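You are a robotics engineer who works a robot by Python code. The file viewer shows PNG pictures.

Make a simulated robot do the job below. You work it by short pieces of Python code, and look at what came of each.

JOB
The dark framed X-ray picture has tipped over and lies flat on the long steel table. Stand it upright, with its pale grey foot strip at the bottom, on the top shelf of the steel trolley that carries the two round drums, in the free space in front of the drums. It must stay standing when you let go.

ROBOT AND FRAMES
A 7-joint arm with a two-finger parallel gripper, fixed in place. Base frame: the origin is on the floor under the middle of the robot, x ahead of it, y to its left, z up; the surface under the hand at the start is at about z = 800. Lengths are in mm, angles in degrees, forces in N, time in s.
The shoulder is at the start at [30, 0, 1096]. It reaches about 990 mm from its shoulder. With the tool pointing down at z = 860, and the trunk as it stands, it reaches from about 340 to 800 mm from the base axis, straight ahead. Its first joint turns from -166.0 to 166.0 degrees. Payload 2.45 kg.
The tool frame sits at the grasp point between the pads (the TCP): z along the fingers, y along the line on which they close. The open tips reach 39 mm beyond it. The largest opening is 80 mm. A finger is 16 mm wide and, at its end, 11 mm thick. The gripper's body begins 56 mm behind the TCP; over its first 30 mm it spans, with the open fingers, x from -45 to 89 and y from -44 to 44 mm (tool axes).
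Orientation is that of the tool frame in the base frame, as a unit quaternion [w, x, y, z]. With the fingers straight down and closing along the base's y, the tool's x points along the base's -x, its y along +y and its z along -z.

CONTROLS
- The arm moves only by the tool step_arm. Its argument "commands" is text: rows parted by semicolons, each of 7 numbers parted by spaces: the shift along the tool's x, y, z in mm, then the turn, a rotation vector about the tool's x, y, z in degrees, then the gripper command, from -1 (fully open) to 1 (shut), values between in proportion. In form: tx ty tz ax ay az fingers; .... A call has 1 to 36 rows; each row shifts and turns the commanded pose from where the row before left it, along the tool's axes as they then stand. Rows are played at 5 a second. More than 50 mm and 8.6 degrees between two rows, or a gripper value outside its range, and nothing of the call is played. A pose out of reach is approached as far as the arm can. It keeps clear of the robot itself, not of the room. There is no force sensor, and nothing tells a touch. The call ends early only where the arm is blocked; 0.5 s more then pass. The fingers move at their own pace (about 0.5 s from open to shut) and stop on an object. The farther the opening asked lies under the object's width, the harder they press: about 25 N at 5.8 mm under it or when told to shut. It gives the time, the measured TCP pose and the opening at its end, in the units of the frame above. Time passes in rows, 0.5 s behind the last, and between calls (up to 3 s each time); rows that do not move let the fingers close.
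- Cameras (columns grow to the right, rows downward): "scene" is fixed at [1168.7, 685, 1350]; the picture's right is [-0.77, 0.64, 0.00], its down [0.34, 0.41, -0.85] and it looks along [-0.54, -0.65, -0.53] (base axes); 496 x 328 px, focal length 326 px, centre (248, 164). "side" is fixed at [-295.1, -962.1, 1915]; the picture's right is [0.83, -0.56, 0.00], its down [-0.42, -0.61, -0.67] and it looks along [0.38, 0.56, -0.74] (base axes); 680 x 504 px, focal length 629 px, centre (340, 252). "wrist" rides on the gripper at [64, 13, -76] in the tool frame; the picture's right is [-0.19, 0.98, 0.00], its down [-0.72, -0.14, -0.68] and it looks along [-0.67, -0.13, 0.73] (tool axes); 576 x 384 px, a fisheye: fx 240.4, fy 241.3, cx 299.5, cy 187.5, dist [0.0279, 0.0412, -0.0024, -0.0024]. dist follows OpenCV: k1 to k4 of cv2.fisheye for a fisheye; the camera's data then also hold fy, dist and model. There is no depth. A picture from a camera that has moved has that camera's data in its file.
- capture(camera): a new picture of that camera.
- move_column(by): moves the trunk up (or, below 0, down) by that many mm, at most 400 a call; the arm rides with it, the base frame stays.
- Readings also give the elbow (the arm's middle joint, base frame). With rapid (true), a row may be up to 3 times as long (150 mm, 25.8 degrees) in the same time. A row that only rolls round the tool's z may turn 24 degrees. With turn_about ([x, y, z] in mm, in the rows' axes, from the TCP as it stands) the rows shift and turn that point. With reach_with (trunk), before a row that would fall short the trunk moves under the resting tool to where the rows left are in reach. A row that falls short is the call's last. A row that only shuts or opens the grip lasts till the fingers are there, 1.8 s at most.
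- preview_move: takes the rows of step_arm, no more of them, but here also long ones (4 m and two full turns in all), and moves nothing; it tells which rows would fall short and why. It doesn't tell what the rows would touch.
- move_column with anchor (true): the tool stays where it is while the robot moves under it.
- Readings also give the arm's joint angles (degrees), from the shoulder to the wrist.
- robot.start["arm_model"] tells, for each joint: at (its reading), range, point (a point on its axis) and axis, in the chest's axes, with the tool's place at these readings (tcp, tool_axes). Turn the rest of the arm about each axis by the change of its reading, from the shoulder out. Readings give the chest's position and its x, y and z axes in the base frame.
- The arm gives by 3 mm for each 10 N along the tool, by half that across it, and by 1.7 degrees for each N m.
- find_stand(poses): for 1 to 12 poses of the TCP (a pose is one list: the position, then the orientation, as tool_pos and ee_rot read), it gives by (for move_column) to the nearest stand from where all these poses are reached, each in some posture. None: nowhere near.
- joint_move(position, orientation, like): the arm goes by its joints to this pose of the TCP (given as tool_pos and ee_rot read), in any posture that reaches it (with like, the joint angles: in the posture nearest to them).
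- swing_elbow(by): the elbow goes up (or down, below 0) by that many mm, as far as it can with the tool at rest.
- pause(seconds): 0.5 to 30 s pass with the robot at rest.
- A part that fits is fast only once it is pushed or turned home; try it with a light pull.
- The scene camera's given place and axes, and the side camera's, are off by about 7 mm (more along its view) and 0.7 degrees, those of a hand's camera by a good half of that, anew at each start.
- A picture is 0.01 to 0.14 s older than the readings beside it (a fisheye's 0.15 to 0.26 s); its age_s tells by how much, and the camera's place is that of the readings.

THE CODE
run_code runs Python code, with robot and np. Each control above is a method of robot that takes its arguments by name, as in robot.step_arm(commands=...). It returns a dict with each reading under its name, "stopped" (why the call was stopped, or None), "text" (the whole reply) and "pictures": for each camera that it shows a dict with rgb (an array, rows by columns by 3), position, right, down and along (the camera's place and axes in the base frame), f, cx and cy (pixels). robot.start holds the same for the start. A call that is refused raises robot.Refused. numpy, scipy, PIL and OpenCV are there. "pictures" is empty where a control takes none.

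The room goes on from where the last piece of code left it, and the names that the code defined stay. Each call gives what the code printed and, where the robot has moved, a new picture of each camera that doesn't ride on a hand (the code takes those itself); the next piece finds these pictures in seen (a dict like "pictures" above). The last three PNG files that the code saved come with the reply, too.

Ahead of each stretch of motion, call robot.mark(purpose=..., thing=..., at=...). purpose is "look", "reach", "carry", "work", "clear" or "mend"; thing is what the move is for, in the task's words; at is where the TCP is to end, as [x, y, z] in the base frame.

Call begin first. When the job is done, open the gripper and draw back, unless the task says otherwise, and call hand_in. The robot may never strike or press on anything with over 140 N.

Request:
begin()

```text
The code runs in /workdir/runs/start0.
t: 0.0
tool_pos: [161.0, -369.1, 1015.0]
ee_rot: [0.0, -0.001, 1.0, 0.0]
grip_width: 80.0
joint angles: [74.7, 12.2, 4.6, 128.6, -1.5, 39.2, -69.0]
elbow: [67.4, -118.0, 1487.8]
trunk travel left (down, up): [-125.0, 415.0]
chest position: [0.4, -0.4, 1095.8]
chest axes: [[1.0, 0.0001, -0.0002], [-0.0001, 1.0, 0.0001], [0.0002, -0.0001, 1.0]]
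at 0 s; pictures: scene, side
```

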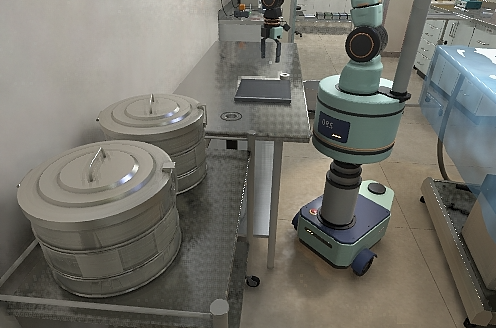

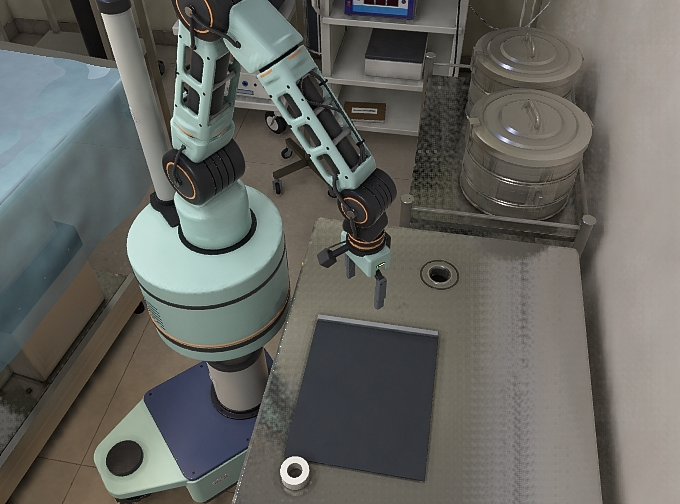

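```python
import numpy as np, cv2
from PIL import Image
print(robot.start.keys())
for k,v in robot.start.items():
    if k!='pictures': print(k, v)
for c,p in robot.start['pictures'].items():
    print(c,{k:v for k,v in p.items() if k!='rgb'})
P={}
for c in ['scene','side','wrist']:
    r=robot.capture(camera=c)
    p=r['pictures'][c]; P[c]=p
    print(c,{k:v for k,v in p.items() if k!='rgb'})
    im=Image.fromarray(p['rgb']); s=3 if c=='scene' else 2
    im.resize((im.width*s,im.height*s),Image.LANCZOS).save(f'{c}0.png')
```

```text
dict_keys(['stopped', 'text', 't', 'tool_pos', 'ee_rot', 'grip_width', 'joint angles', 'elbow', 'trunk travel left (down, up)', 'chest position', 'chest axes', 'pictures', 'arm_model'])
stopped None
text t: 0.0
tool_pos: [161.0, -369.1, 1015.0]
ee_rot: [0.0, -0.001, 1.0, 0.0]
grip_width: 80.0
joint angles: [74.7, 12.2, 4.6, 128.6, -1.5, 39.2, -69.0]
elbow: [67.4, -118.0, 1487.8]
trunk travel left (down, up): [-125.0, 415.0]
chest position: [0.4, -0.4, 1095.8]
chest axes: [[1.0, 0.0001, -0.0002], [-0.0001, 1.0, 0.0001], [0.0002, -0.0001, 1.0]]
t 0.0
tool_pos [161.0, -369.1, 1015.0]
ee_rot [0.0, -0.001, 1.0, 0.0]
grip_width 80.0
joint angles [74.7, 12.2, 4.6, 128.6, -1.5, 39.2, -69.0]
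elbow [67.4, -118.0, 1487.8]
trunk travel left (down, up) [-125.0, 415.0]
chest position [0.4, -0.4, 1095.8]
chest axes [[1.0, 0.0001, -0.0002], [-0.0001, 1.0, 0.0001], [0.0002, -0.0001, 1.0]]
arm_model {'at': [74.7, 12.22, 4.65, 128.59, -1.55, 39.23, -68.97], 'range': [[-164.0, 164.0], [-84.0, 118.0], [-147.0, 147.0], [2.0, 147.0], [-164.0, 164.0], [-115.0, 115.0], [-172.0, 172.0]], 'point': [[29.8, 0.1, -172.9], [29.8, 0.1, 0.3], [36.5, -24.7, 119.2], [65.6, -119.0, 388.4], [102.8, -218.7, 320.6], [160.7, -369.0, 123.4], [160.7, -369.0, 53.4]], 'axis': [[0.0002, -0.0001, -1.0], [0.9646, 0.2638, 0.0002], [0.0556, -0.2041, 0.9774], [0.9405, 0.3394, 0.0173], [0.2273, -0.5904, -0.7745], [0.9333, 0.3591, 0.0002], [0.0003, -0.0001, -1.0]], 'slides': [False, False, False, False, False, False, False], 'tcp': [160.7, -369.0, -80.3], 'tool_axes': [[-1.0, -0.0002, -0.0003], [-0.0002, 1.0, -0.0001], [0.0003, -0.0001, -1.0]]}
scene {'position': array([1168.7,  685. , 1350. ]), 'right': array([-0.7708,  0.6371,  0.    ]), 'down': array([ 0.3374,  0.4082, -0.8483]), 'along': array([-0.5405, -0.6538, -0.5296]), 'f': 326.5, 'cx': 248.0, 'cy': 164.0, 'age_s': 0.109}
wrist {'position': array([  95.8, -356.1, 1092.8]), 'right': array([1.935e-01, 9.811e-01, 5.000e-04]), 'down': array([ 0.7178, -0.1418,  0.6817]), 'along': array([ 0.6689, -0.1315, -0.7316]), 'f': 240.4, 'cx': 299.5, 'cy': 187.5, 'fy': 241.3, 'dist': array([ 0.0279,  0.0412, -0.0024, -0.0024]), 'model': 'fisheye', 'age_s': 0.184}
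side {'position': array([-295.1, -962.1, 1915. ]), 'right': array([ 0.8257, -0.5641,  0.    ]), 'down': array([-0.4173, -0.6108, -0.6729]), 'along': array([ 0.3796,  0.5556, -0.7397]), 'f': 628.8, 'cx': 340.0, 'cy': 252.0, 'age_s': 0.106}
scene {'position': array([1168.7,  685. , 1350. ]), 'right': array([-0.7708,  0.6371,  0.    ]), 'down': array([ 0.3374,  0.4082, -0.8483]), 'along': array([-0.5405, -0.6538, -0.5296]), 'f': 326.5, 'cx': 248.0, 'cy': 164.0, 'age_s': 0.109}
side {'position': array([-295.1, -962.1, 1915. ]), 'right': array([ 0.8257, -0.5641,  0.    ]), 'down': array([-0.4173, -0.6108, -0.6729]), 'along': array([ 0.3796,  0.5556, -0.7397]), 'f': 628.8, 'cx': 340.0, 'cy': 252.0, 'age_s': 0.106}
wrist {'position': array([  95.8, -356.1, 1092.8]), 'right': array([1.935e-01, 9.811e-01, 5.000e-04]), 'down': array([ 0.7178, -0.1418,  0.6817]), 'along': array([ 0.6689, -0.1315, -0.7316]), 'f': 240.4, 'cx': 299.5, 'cy': 187.5, 'fy': 241.3, 'dist': array([ 0.0279,  0.0412, -0.0024, -0.0024]), 'model': 'fisheye', 'age_s': 0.184}
at 0 s; pictures: scene0.png, side0.png, wrist0.png
```

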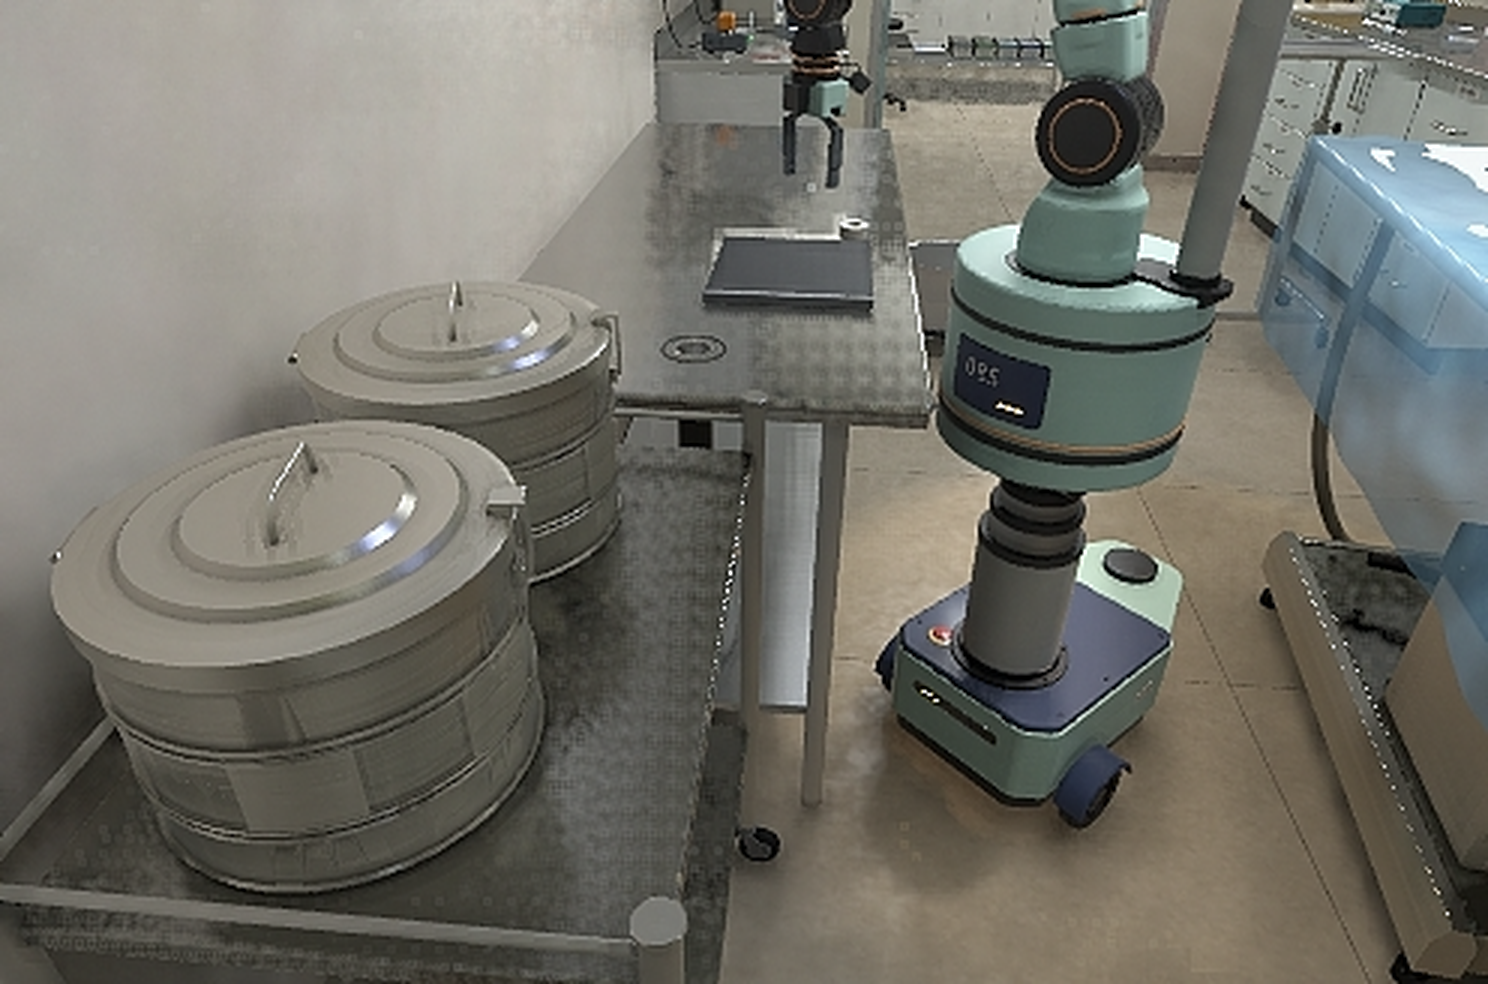

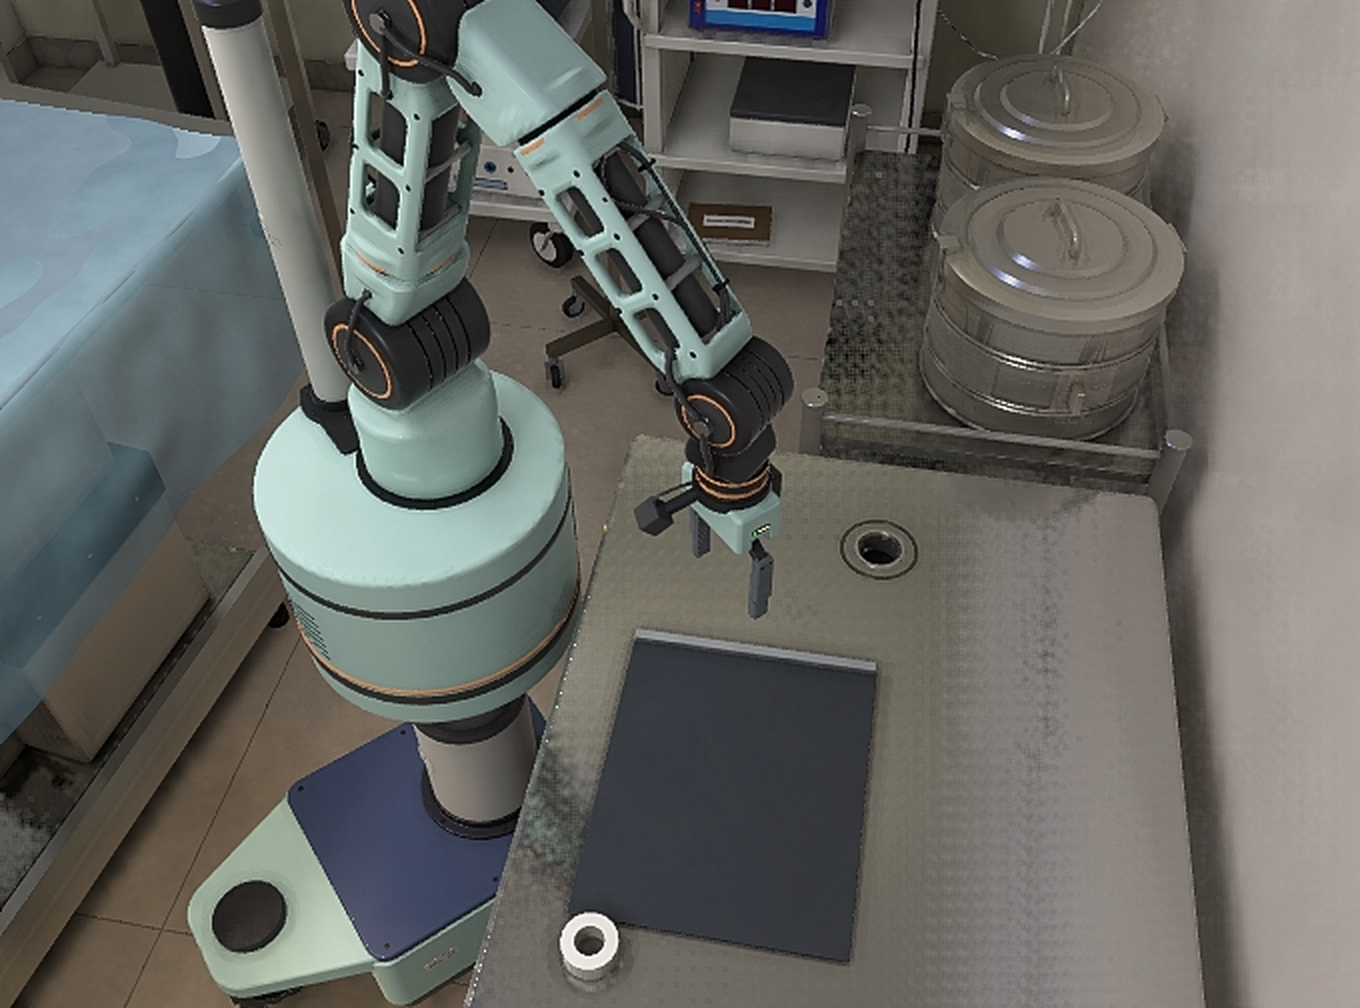

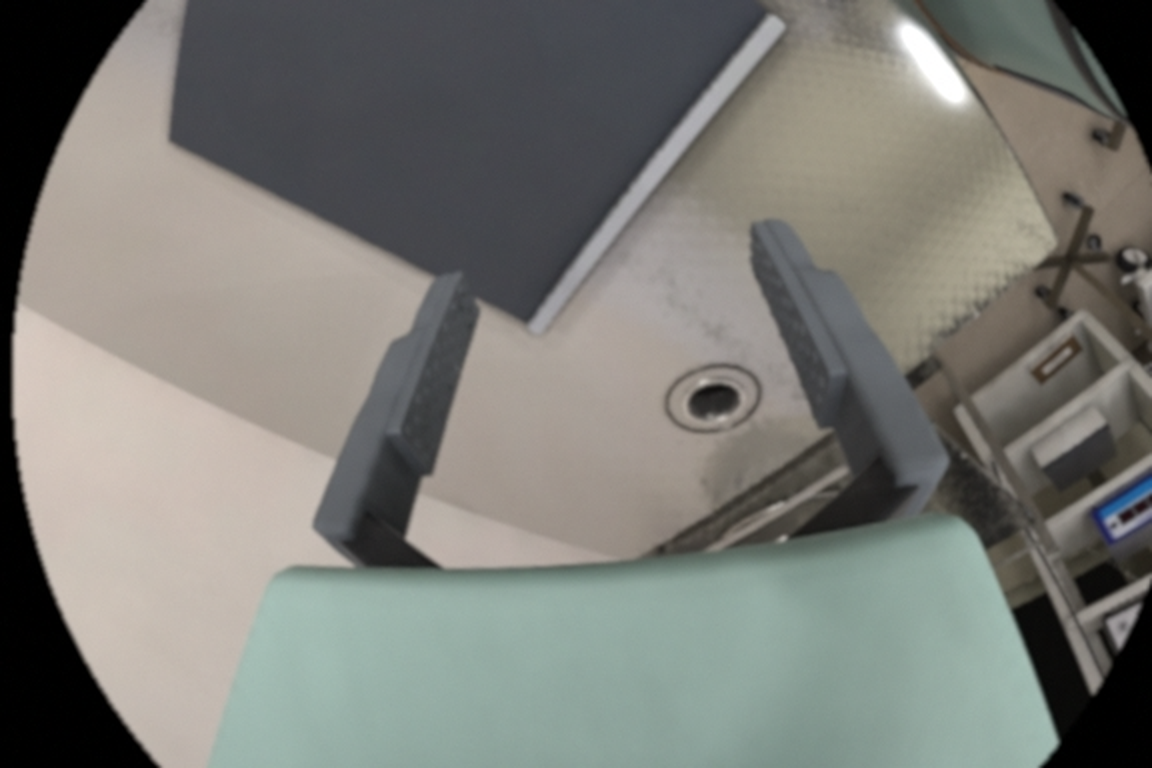

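```python
def crop(p,box,s,name,grid=10,gamma=1.0):
    x0,y0,x1,y1=box
    a=p['rgb'][y0:y1,x0:x1]
    a=(255*(a/255.)**gamma).astype(np.uint8)
    a=cv2.resize(a,None,fx=s,fy=s,interpolation=cv2.INTER_CUBIC).copy()
    if grid:
        for x in range((x0//grid+1)*grid,x1,grid):
            X=int((x-x0+.5)*s); cv2.line(a,(X,0),(X,8),(255,255,0),1); cv2.putText(a,str(x),(X-12,20),0,0.4,(255,255,0),1)
        for y in range((y0//grid+1)*grid,y1,grid):
            Y=int((y-y0+.5)*s); cv2.line(a,(0,Y),(8,Y),(255,255,0),1); cv2.putText(a,str(y),(10,Y+4),0,0.4,(255,255,0),1)
    Image.fromarray(a).save(name)
crop(P['scene'],(200,50,330,155),10,'a.png',gamma=.8)
crop(P['side'],(220,290,460,504),5,'b.png',gamma=.8)
crop(P['side'],(380,20,620,270),5,'c.png',gamma=.8)
```

```text
at 0 s; pictures: a.png, b.png, c.png
```

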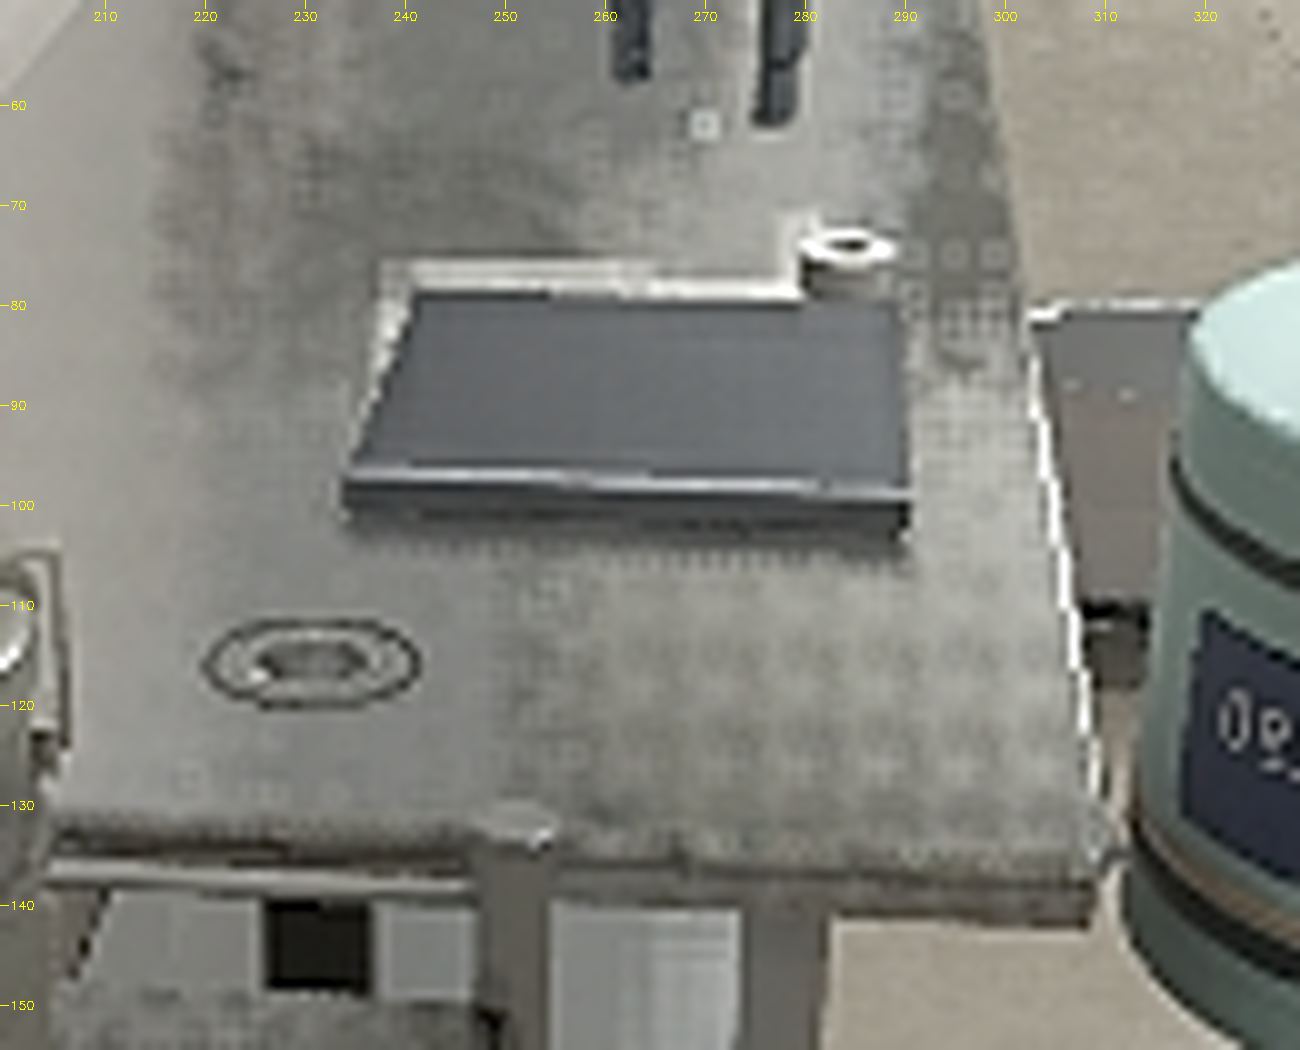

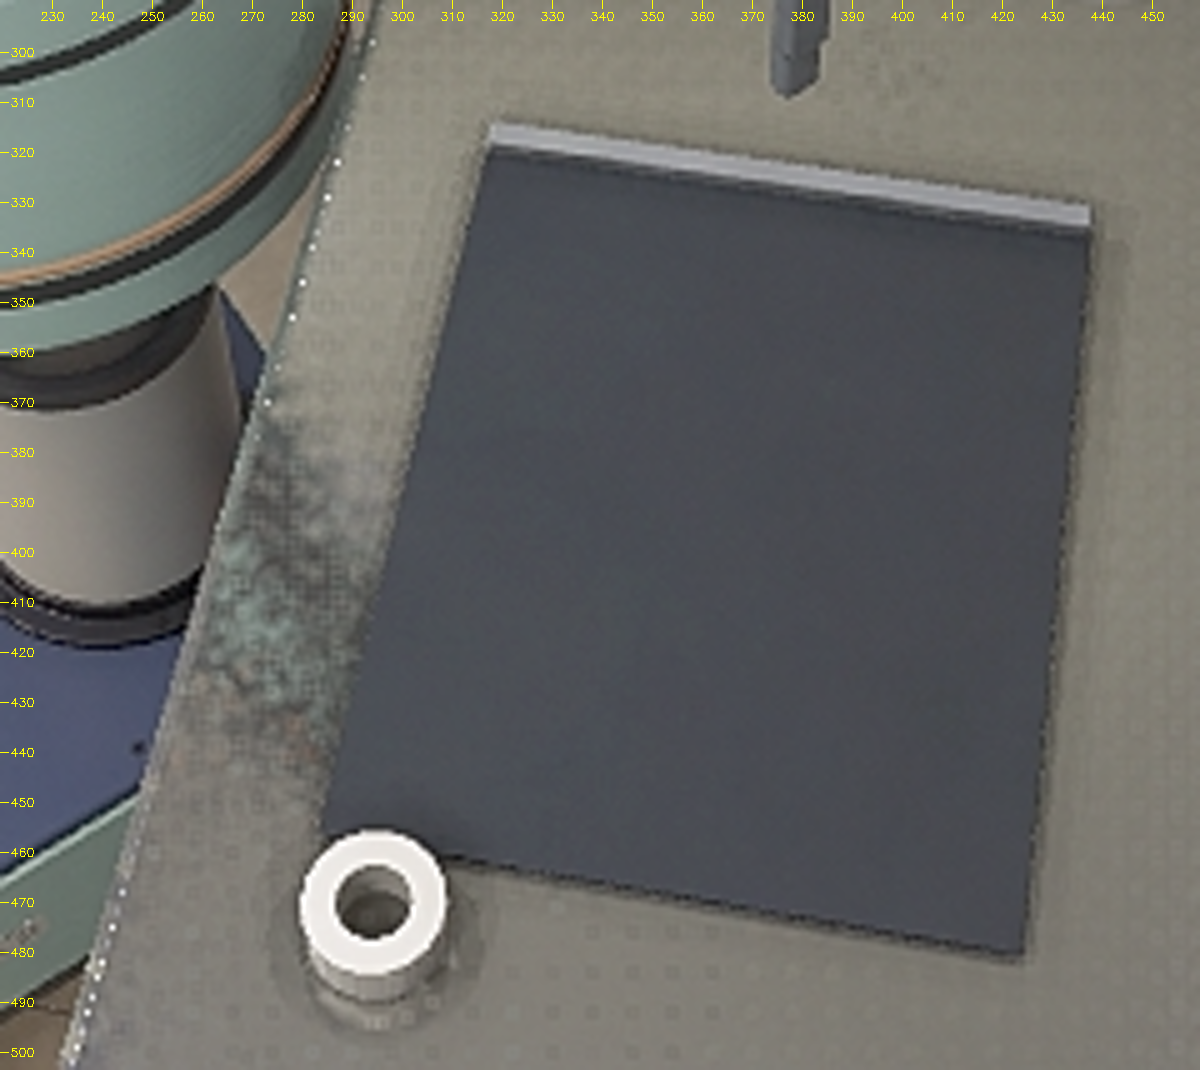

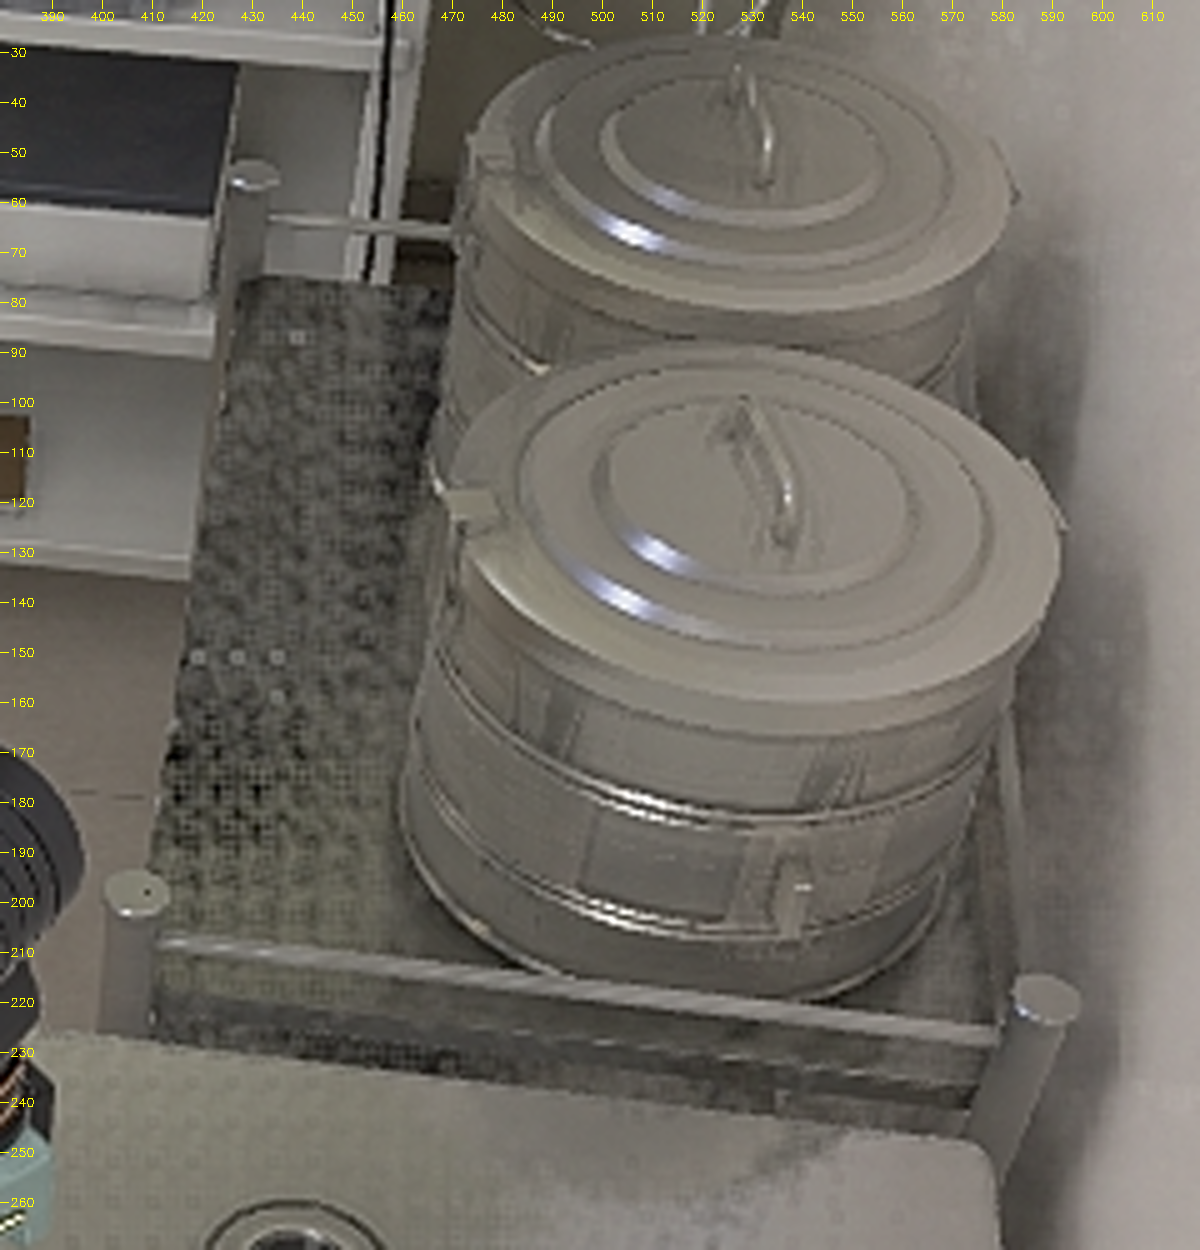

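```python
def ray(p,uv):
    x=(uv[0]-p['cx'])/p['f']; y=(uv[1]-p['cy'])/p.get('fy',p['f'])
    if p.get('model')=='fisheye':
        td=np.hypot(x,y); k=p['dist']; t=td
        for _ in range(30):
            t2=t*t; f=t*(1+k[0]*t2+k[1]*t2**2+k[2]*t2**3+k[3]*t2**4)-td
            t-=f/(1+3*k[0]*t2+5*k[1]*t2**2+7*k[2]*t2**3+9*k[3]*t2**4)
        d=np.array([x/td*np.sin(t),y/td*np.sin(t),np.cos(t)])
    else: d=np.array([x,y,1.])
    D=d[0]*p['right']+d[1]*p['down']+d[2]*p['along']
    return np.array(p['position'],float),D/np.linalg.norm(D)
def proj(p,X):
    v=np.array(X,float)-p['position']; c=np.array([v@p['right'],v@p['down'],v@p['along']])
    if p.get('model')=='fisheye':
        r=np.hypot(c[0],c[1]); t=np.arctan2(r,c[2]); k=p['dist']; t2=t*t
        td=t*(1+k[0]*t2+k[1]*t2**2+k[2]*t2**3+k[3]*t2**4)
        return np.array([p['cx']+p['f']*td*c[0]/r,p['cy']+p['fy']*td*c[1]/r])
    return np.array([p['cx']+p['f']*c[0]/c[2],p['cy']+p['f']*c[1]/c[2]])
def onz(p,uv,z):
    o,d=ray(p,uv); return o+d*(z-o[2])/d[2]
def tri(*obs):
    A=np.zeros((3,3));b=np.zeros(3);R=[ray(p,uv) for p,uv in obs]
    for o,d in R:
        M=np.eye(3)-np.outer(d,d);A+=M;b+=M@o
    X=np.linalg.solve(A,b)
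    return X.round(1),[round(float(np.linalg.norm(np.cross(X-o,d))),1) for o,d in R]
np.set_printoptions(suppress=True,precision=2)
sc,si,wr=P['scene'],P['side'],P['wrist']
print('foot near',tri((sc,(290.7,98.7)),(si,(317.8,314))),tri((wr,(386,7)),(si,(317.8,314))))
print('foot far',tri((sc,(234,96.5)),(si,(437.7,330.3))),tri((wr,(270,167)),(si,(437.7,330.3))))
print('top far',tri((sc,(241,78.8)),(si,(424.5,480.5))),tri((wr,(85,69.5)),(si,(424.5,480.5))))
print('top near',tri((sc,(289,80)),(si,(283.5,457))))
print('drain',tri((sc,(230.8,115.8)),(si,(439,274.5))),tri((wr,(356.5,199)),(si,(439,274.5))))
print('tape',tri((sc,(284.3,74)),(si,(294.3,470))))
print('post1',tri((sc,(251,132)),(si,(406.6,198))))
print('post2',tri((sc,(219.3,306.5)),(si,(430.3,54.5))))
print('table corner',tri((sc,(309.5,137)),(si,(318,217))),tri((wr,(529,122)),(si,(318,217))))
print('fingertip', tri((sc,(262.7,57.5)),(si,(378,309))),tri((sc,(277,62)),(si,(350,278))))
for uv in [(295,290),(273,370),(252,440),(233,502),(318,217),(400,226.5),(570,246.5),(580,260),(600,500)]: print(uv,onz(si,uv,800))
for uv in [(309.5,137),(303,82),(296,43),(254,136),(210,133)]: print(uv,onz(sc,uv,800))
```

```text
foot near (array([ 126.7, -267.7,  823.2]), [4.5, 4.5]) (array([ 112.5, -279.1,  849.3]), [2.1, 2.1])
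foot far (array([ 311.4, -445.7,  825.2]), [3.8, 3.8]) (array([ 308.2, -440.8,  814.3]), [5.5, 5.5])
top far (array([  89.2, -674.2,  807.4]), [3.7, 3.7]) (array([  83.7, -668.6,  799.3]), [5.4, 5.4])
top near (array([ -96.7, -495.4,  807.9]), [4.3, 4.3])
drain (array([ 426.6, -318. ,  805.7]), [3.8, 3.8]) (array([ 430.2, -309.9,  787.5]), [5.1, 5.1])
tape (array([ -97.9, -535.5,  830.5]), [3.2, 3.2])
post1 (array([501.4, -99.5, 839.1]), [3.9, 3.9])
post2 (array([983.4, 387.8, 843.6]), [2.9, 2.9])
table corner (array([303.5,   3.6, 796.6]), [5.4, 5.4]) (array([295.9,   8.2, 797.4]), [3.9, 3.9])
fingertip (array([ 164.7, -420.6,  980.5]), [3.6, 3.6]) (array([ 164.8, -328.9,  979.4]), [3.2, 3.2])
(295, 290) [ 126.82 -163.31  800.  ]
(273, 370) [ -20.45 -316.92  800.  ]
(252, 440) [-130.05 -426.54  800.  ]
(233, 502) [-214.09 -509.62  800.  ]
(318, 217) [298.63   5.38 800.  ]
(400, 226.5) [ 448.81 -138.    800.  ]
(570, 246.5) [ 746.14 -423.29  800.  ]
(580, 260) [ 732.25 -466.6   800.  ]
(600, 500) [ 322.18 -871.74  800.  ]
(309.5, 137) [314.47   5.59 800.  ]
(303, 82) [-143.24 -442.62  800.  ]
(296, 43) [ -821.67 -1133.02   800.  ]
(254, 136) [ 466.11 -130.15  800.  ]
(210, 133) [ 577.34 -254.05  800.  ]
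at 0 s; pictures: none, as the robot has not moved
```

```python
crop(wr,(60,0,420,230),4,'a.png',grid=20,gamma=.8)
crop(sc,(130,120,290,328),6,'b.png',gamma=.7)
crop(sc,(290,0,496,290),5,'c.png',gamma=.9)
```

```text
at 0 s; pictures: a.png, b.png, c.png
```

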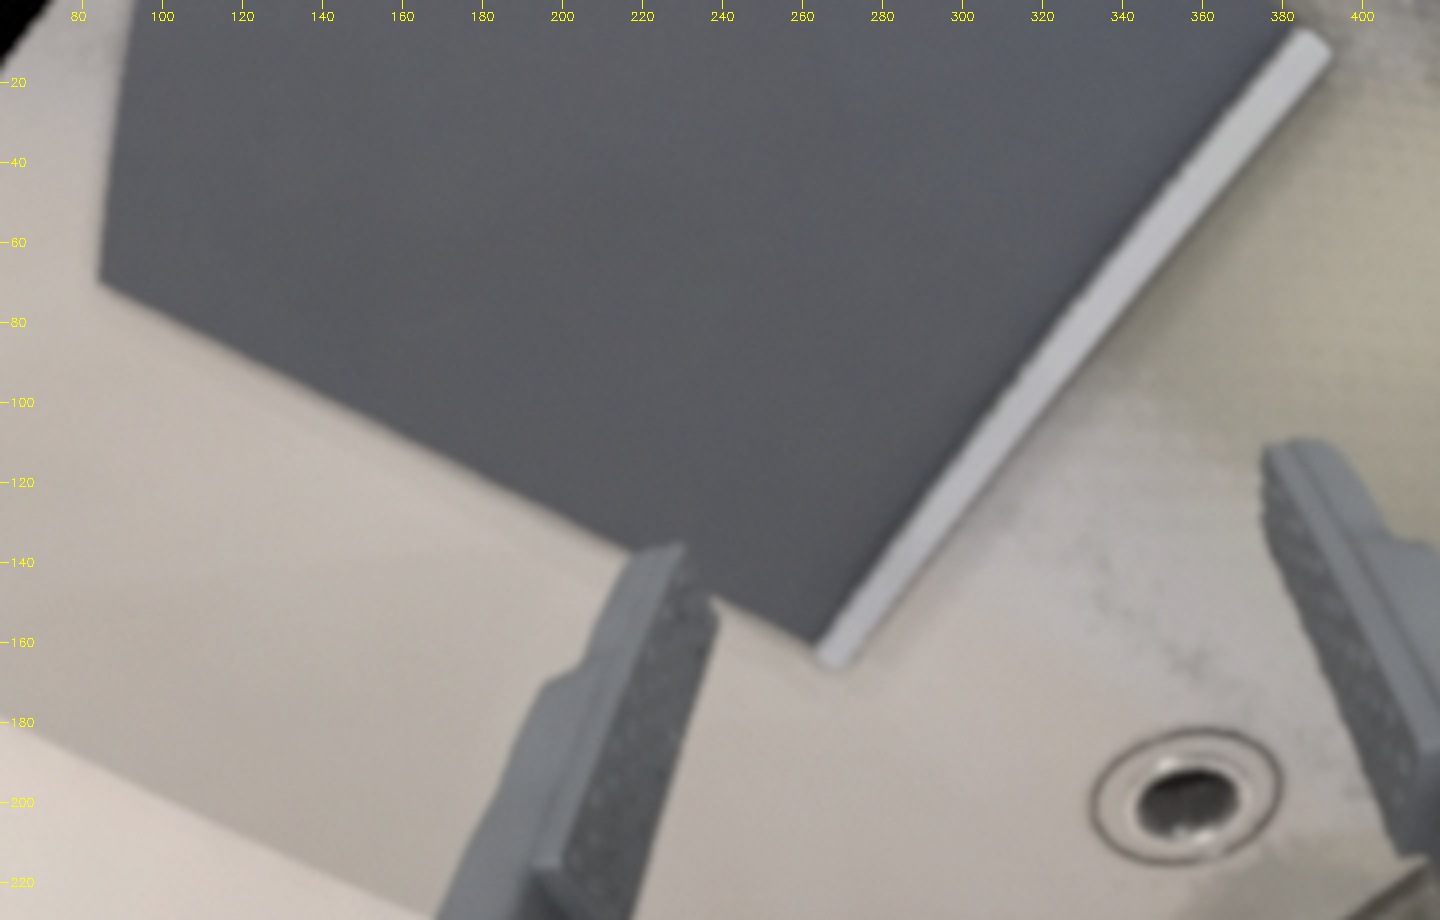

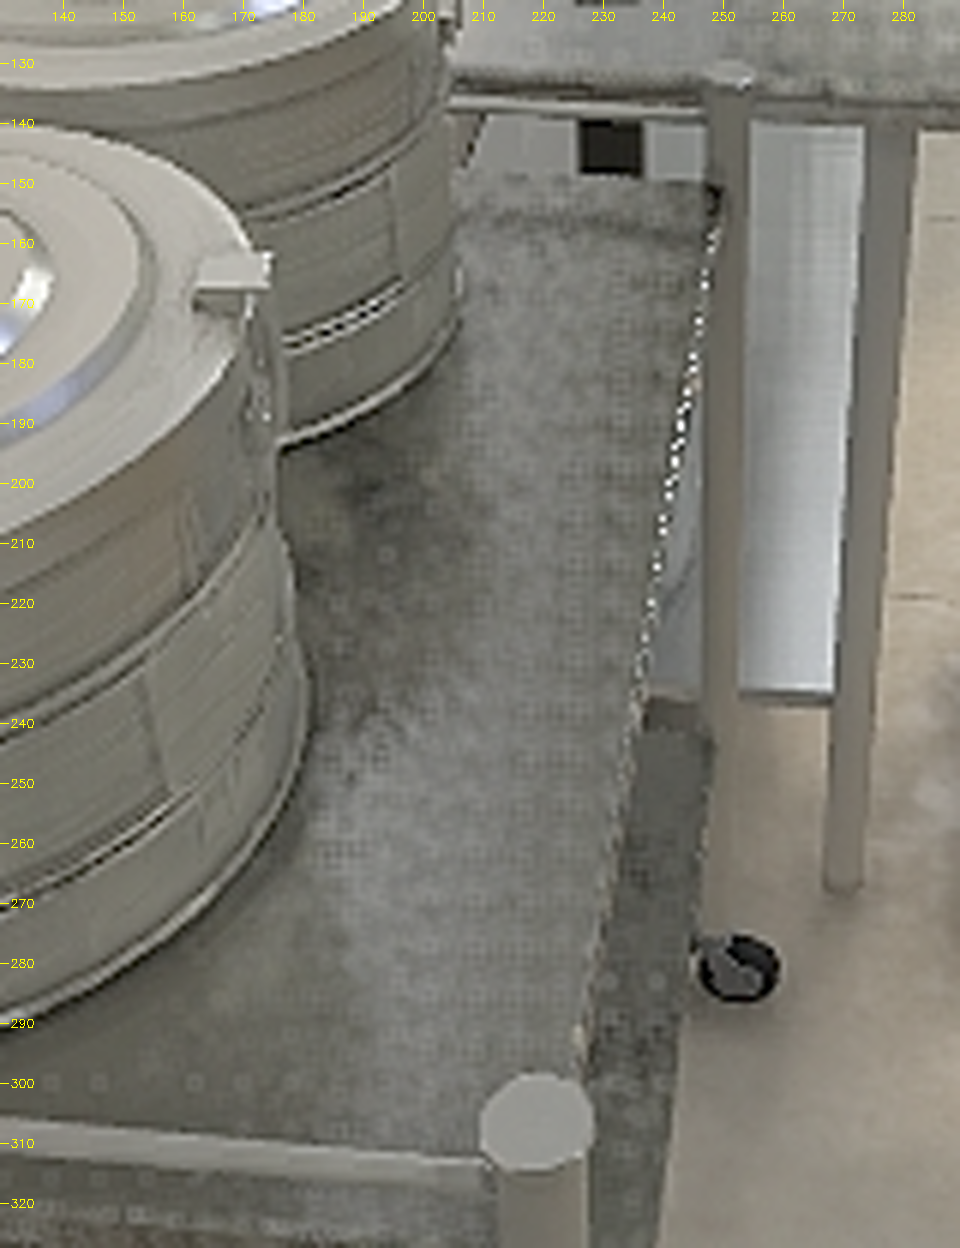

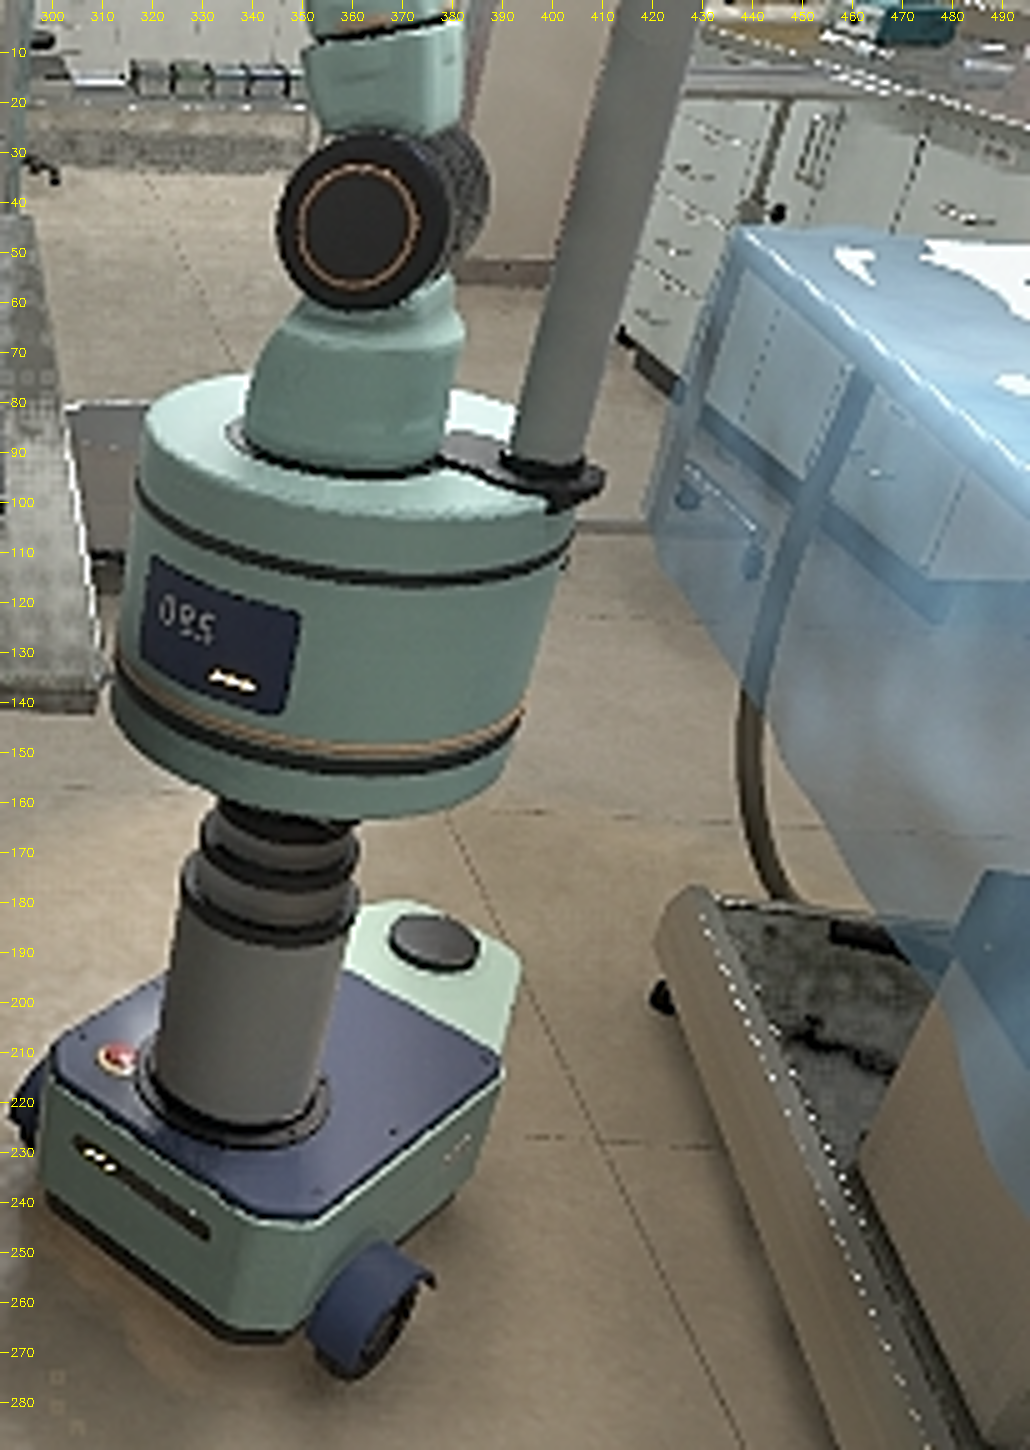

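```python
from scipy.spatial.transform import Rotation as Rot
def Rq(q): return Rot.from_quat([q[1],q[2],q[3],q[0]]).as_matrix()
def qR(R):
    q=Rot.from_matrix(R).as_quat(); return [float(q[3]),float(q[0]),float(q[1]),float(q[2])]
def overlay(p,box,s,name,segs=(),pts=(),gamma=.8,grid=10):
    crop(p,box,s,name,grid=grid,gamma=gamma)
    a=np.array(Image.open(name)); x0,y0=box[:2]
    off=0.5 if p.get('model')=='fisheye' else 0.
    f=lambda X: tuple(int(round(t*8)) for t in (proj(p,X)+off-[x0,y0])*s)
    for A,B in segs:
        Q=[f(np.array(A)+(np.array(B)-np.array(A))*t) for t in np.linspace(0,1,12)]
        for i in range(11): cv2.line(a,Q[i],Q[i+1],(255,0,0),1,cv2.LINE_AA,3)
    for X in pts: cv2.circle(a,f(X),24,(0,255,0),1,cv2.LINE_AA,3)
    Image.fromarray(a).save(name)
def boxsegs(T,R,lo,hi):
    import itertools
    C=[np.array(c) for c in itertools.product(*zip(lo,hi))]
    return [(T+R@C[i],T+R@C[j]) for i in range(8) for j in range(i) if (C[i]!=C[j]).sum()==1]
T0=np.array(robot.start['tool_pos']);R0=Rq(robot.start['ee_rot'])
fs=boxsegs(T0,R0,(-8,40,-10),(8,51,39))+boxsegs(T0,R0,(-8,-51,-10),(8,-40,39))
overlay(si,(310,170,410,320),8,'a.png',fs,[T0+R0@[0,0,-204]])
overlay(sc,(245,0,300,70),14,'b.png',fs)
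overlay(wr,(140,90,490,300),4,'c.png',fs,grid=20)
```

```text
at 0 s; pictures: a.png, b.png, c.png
```

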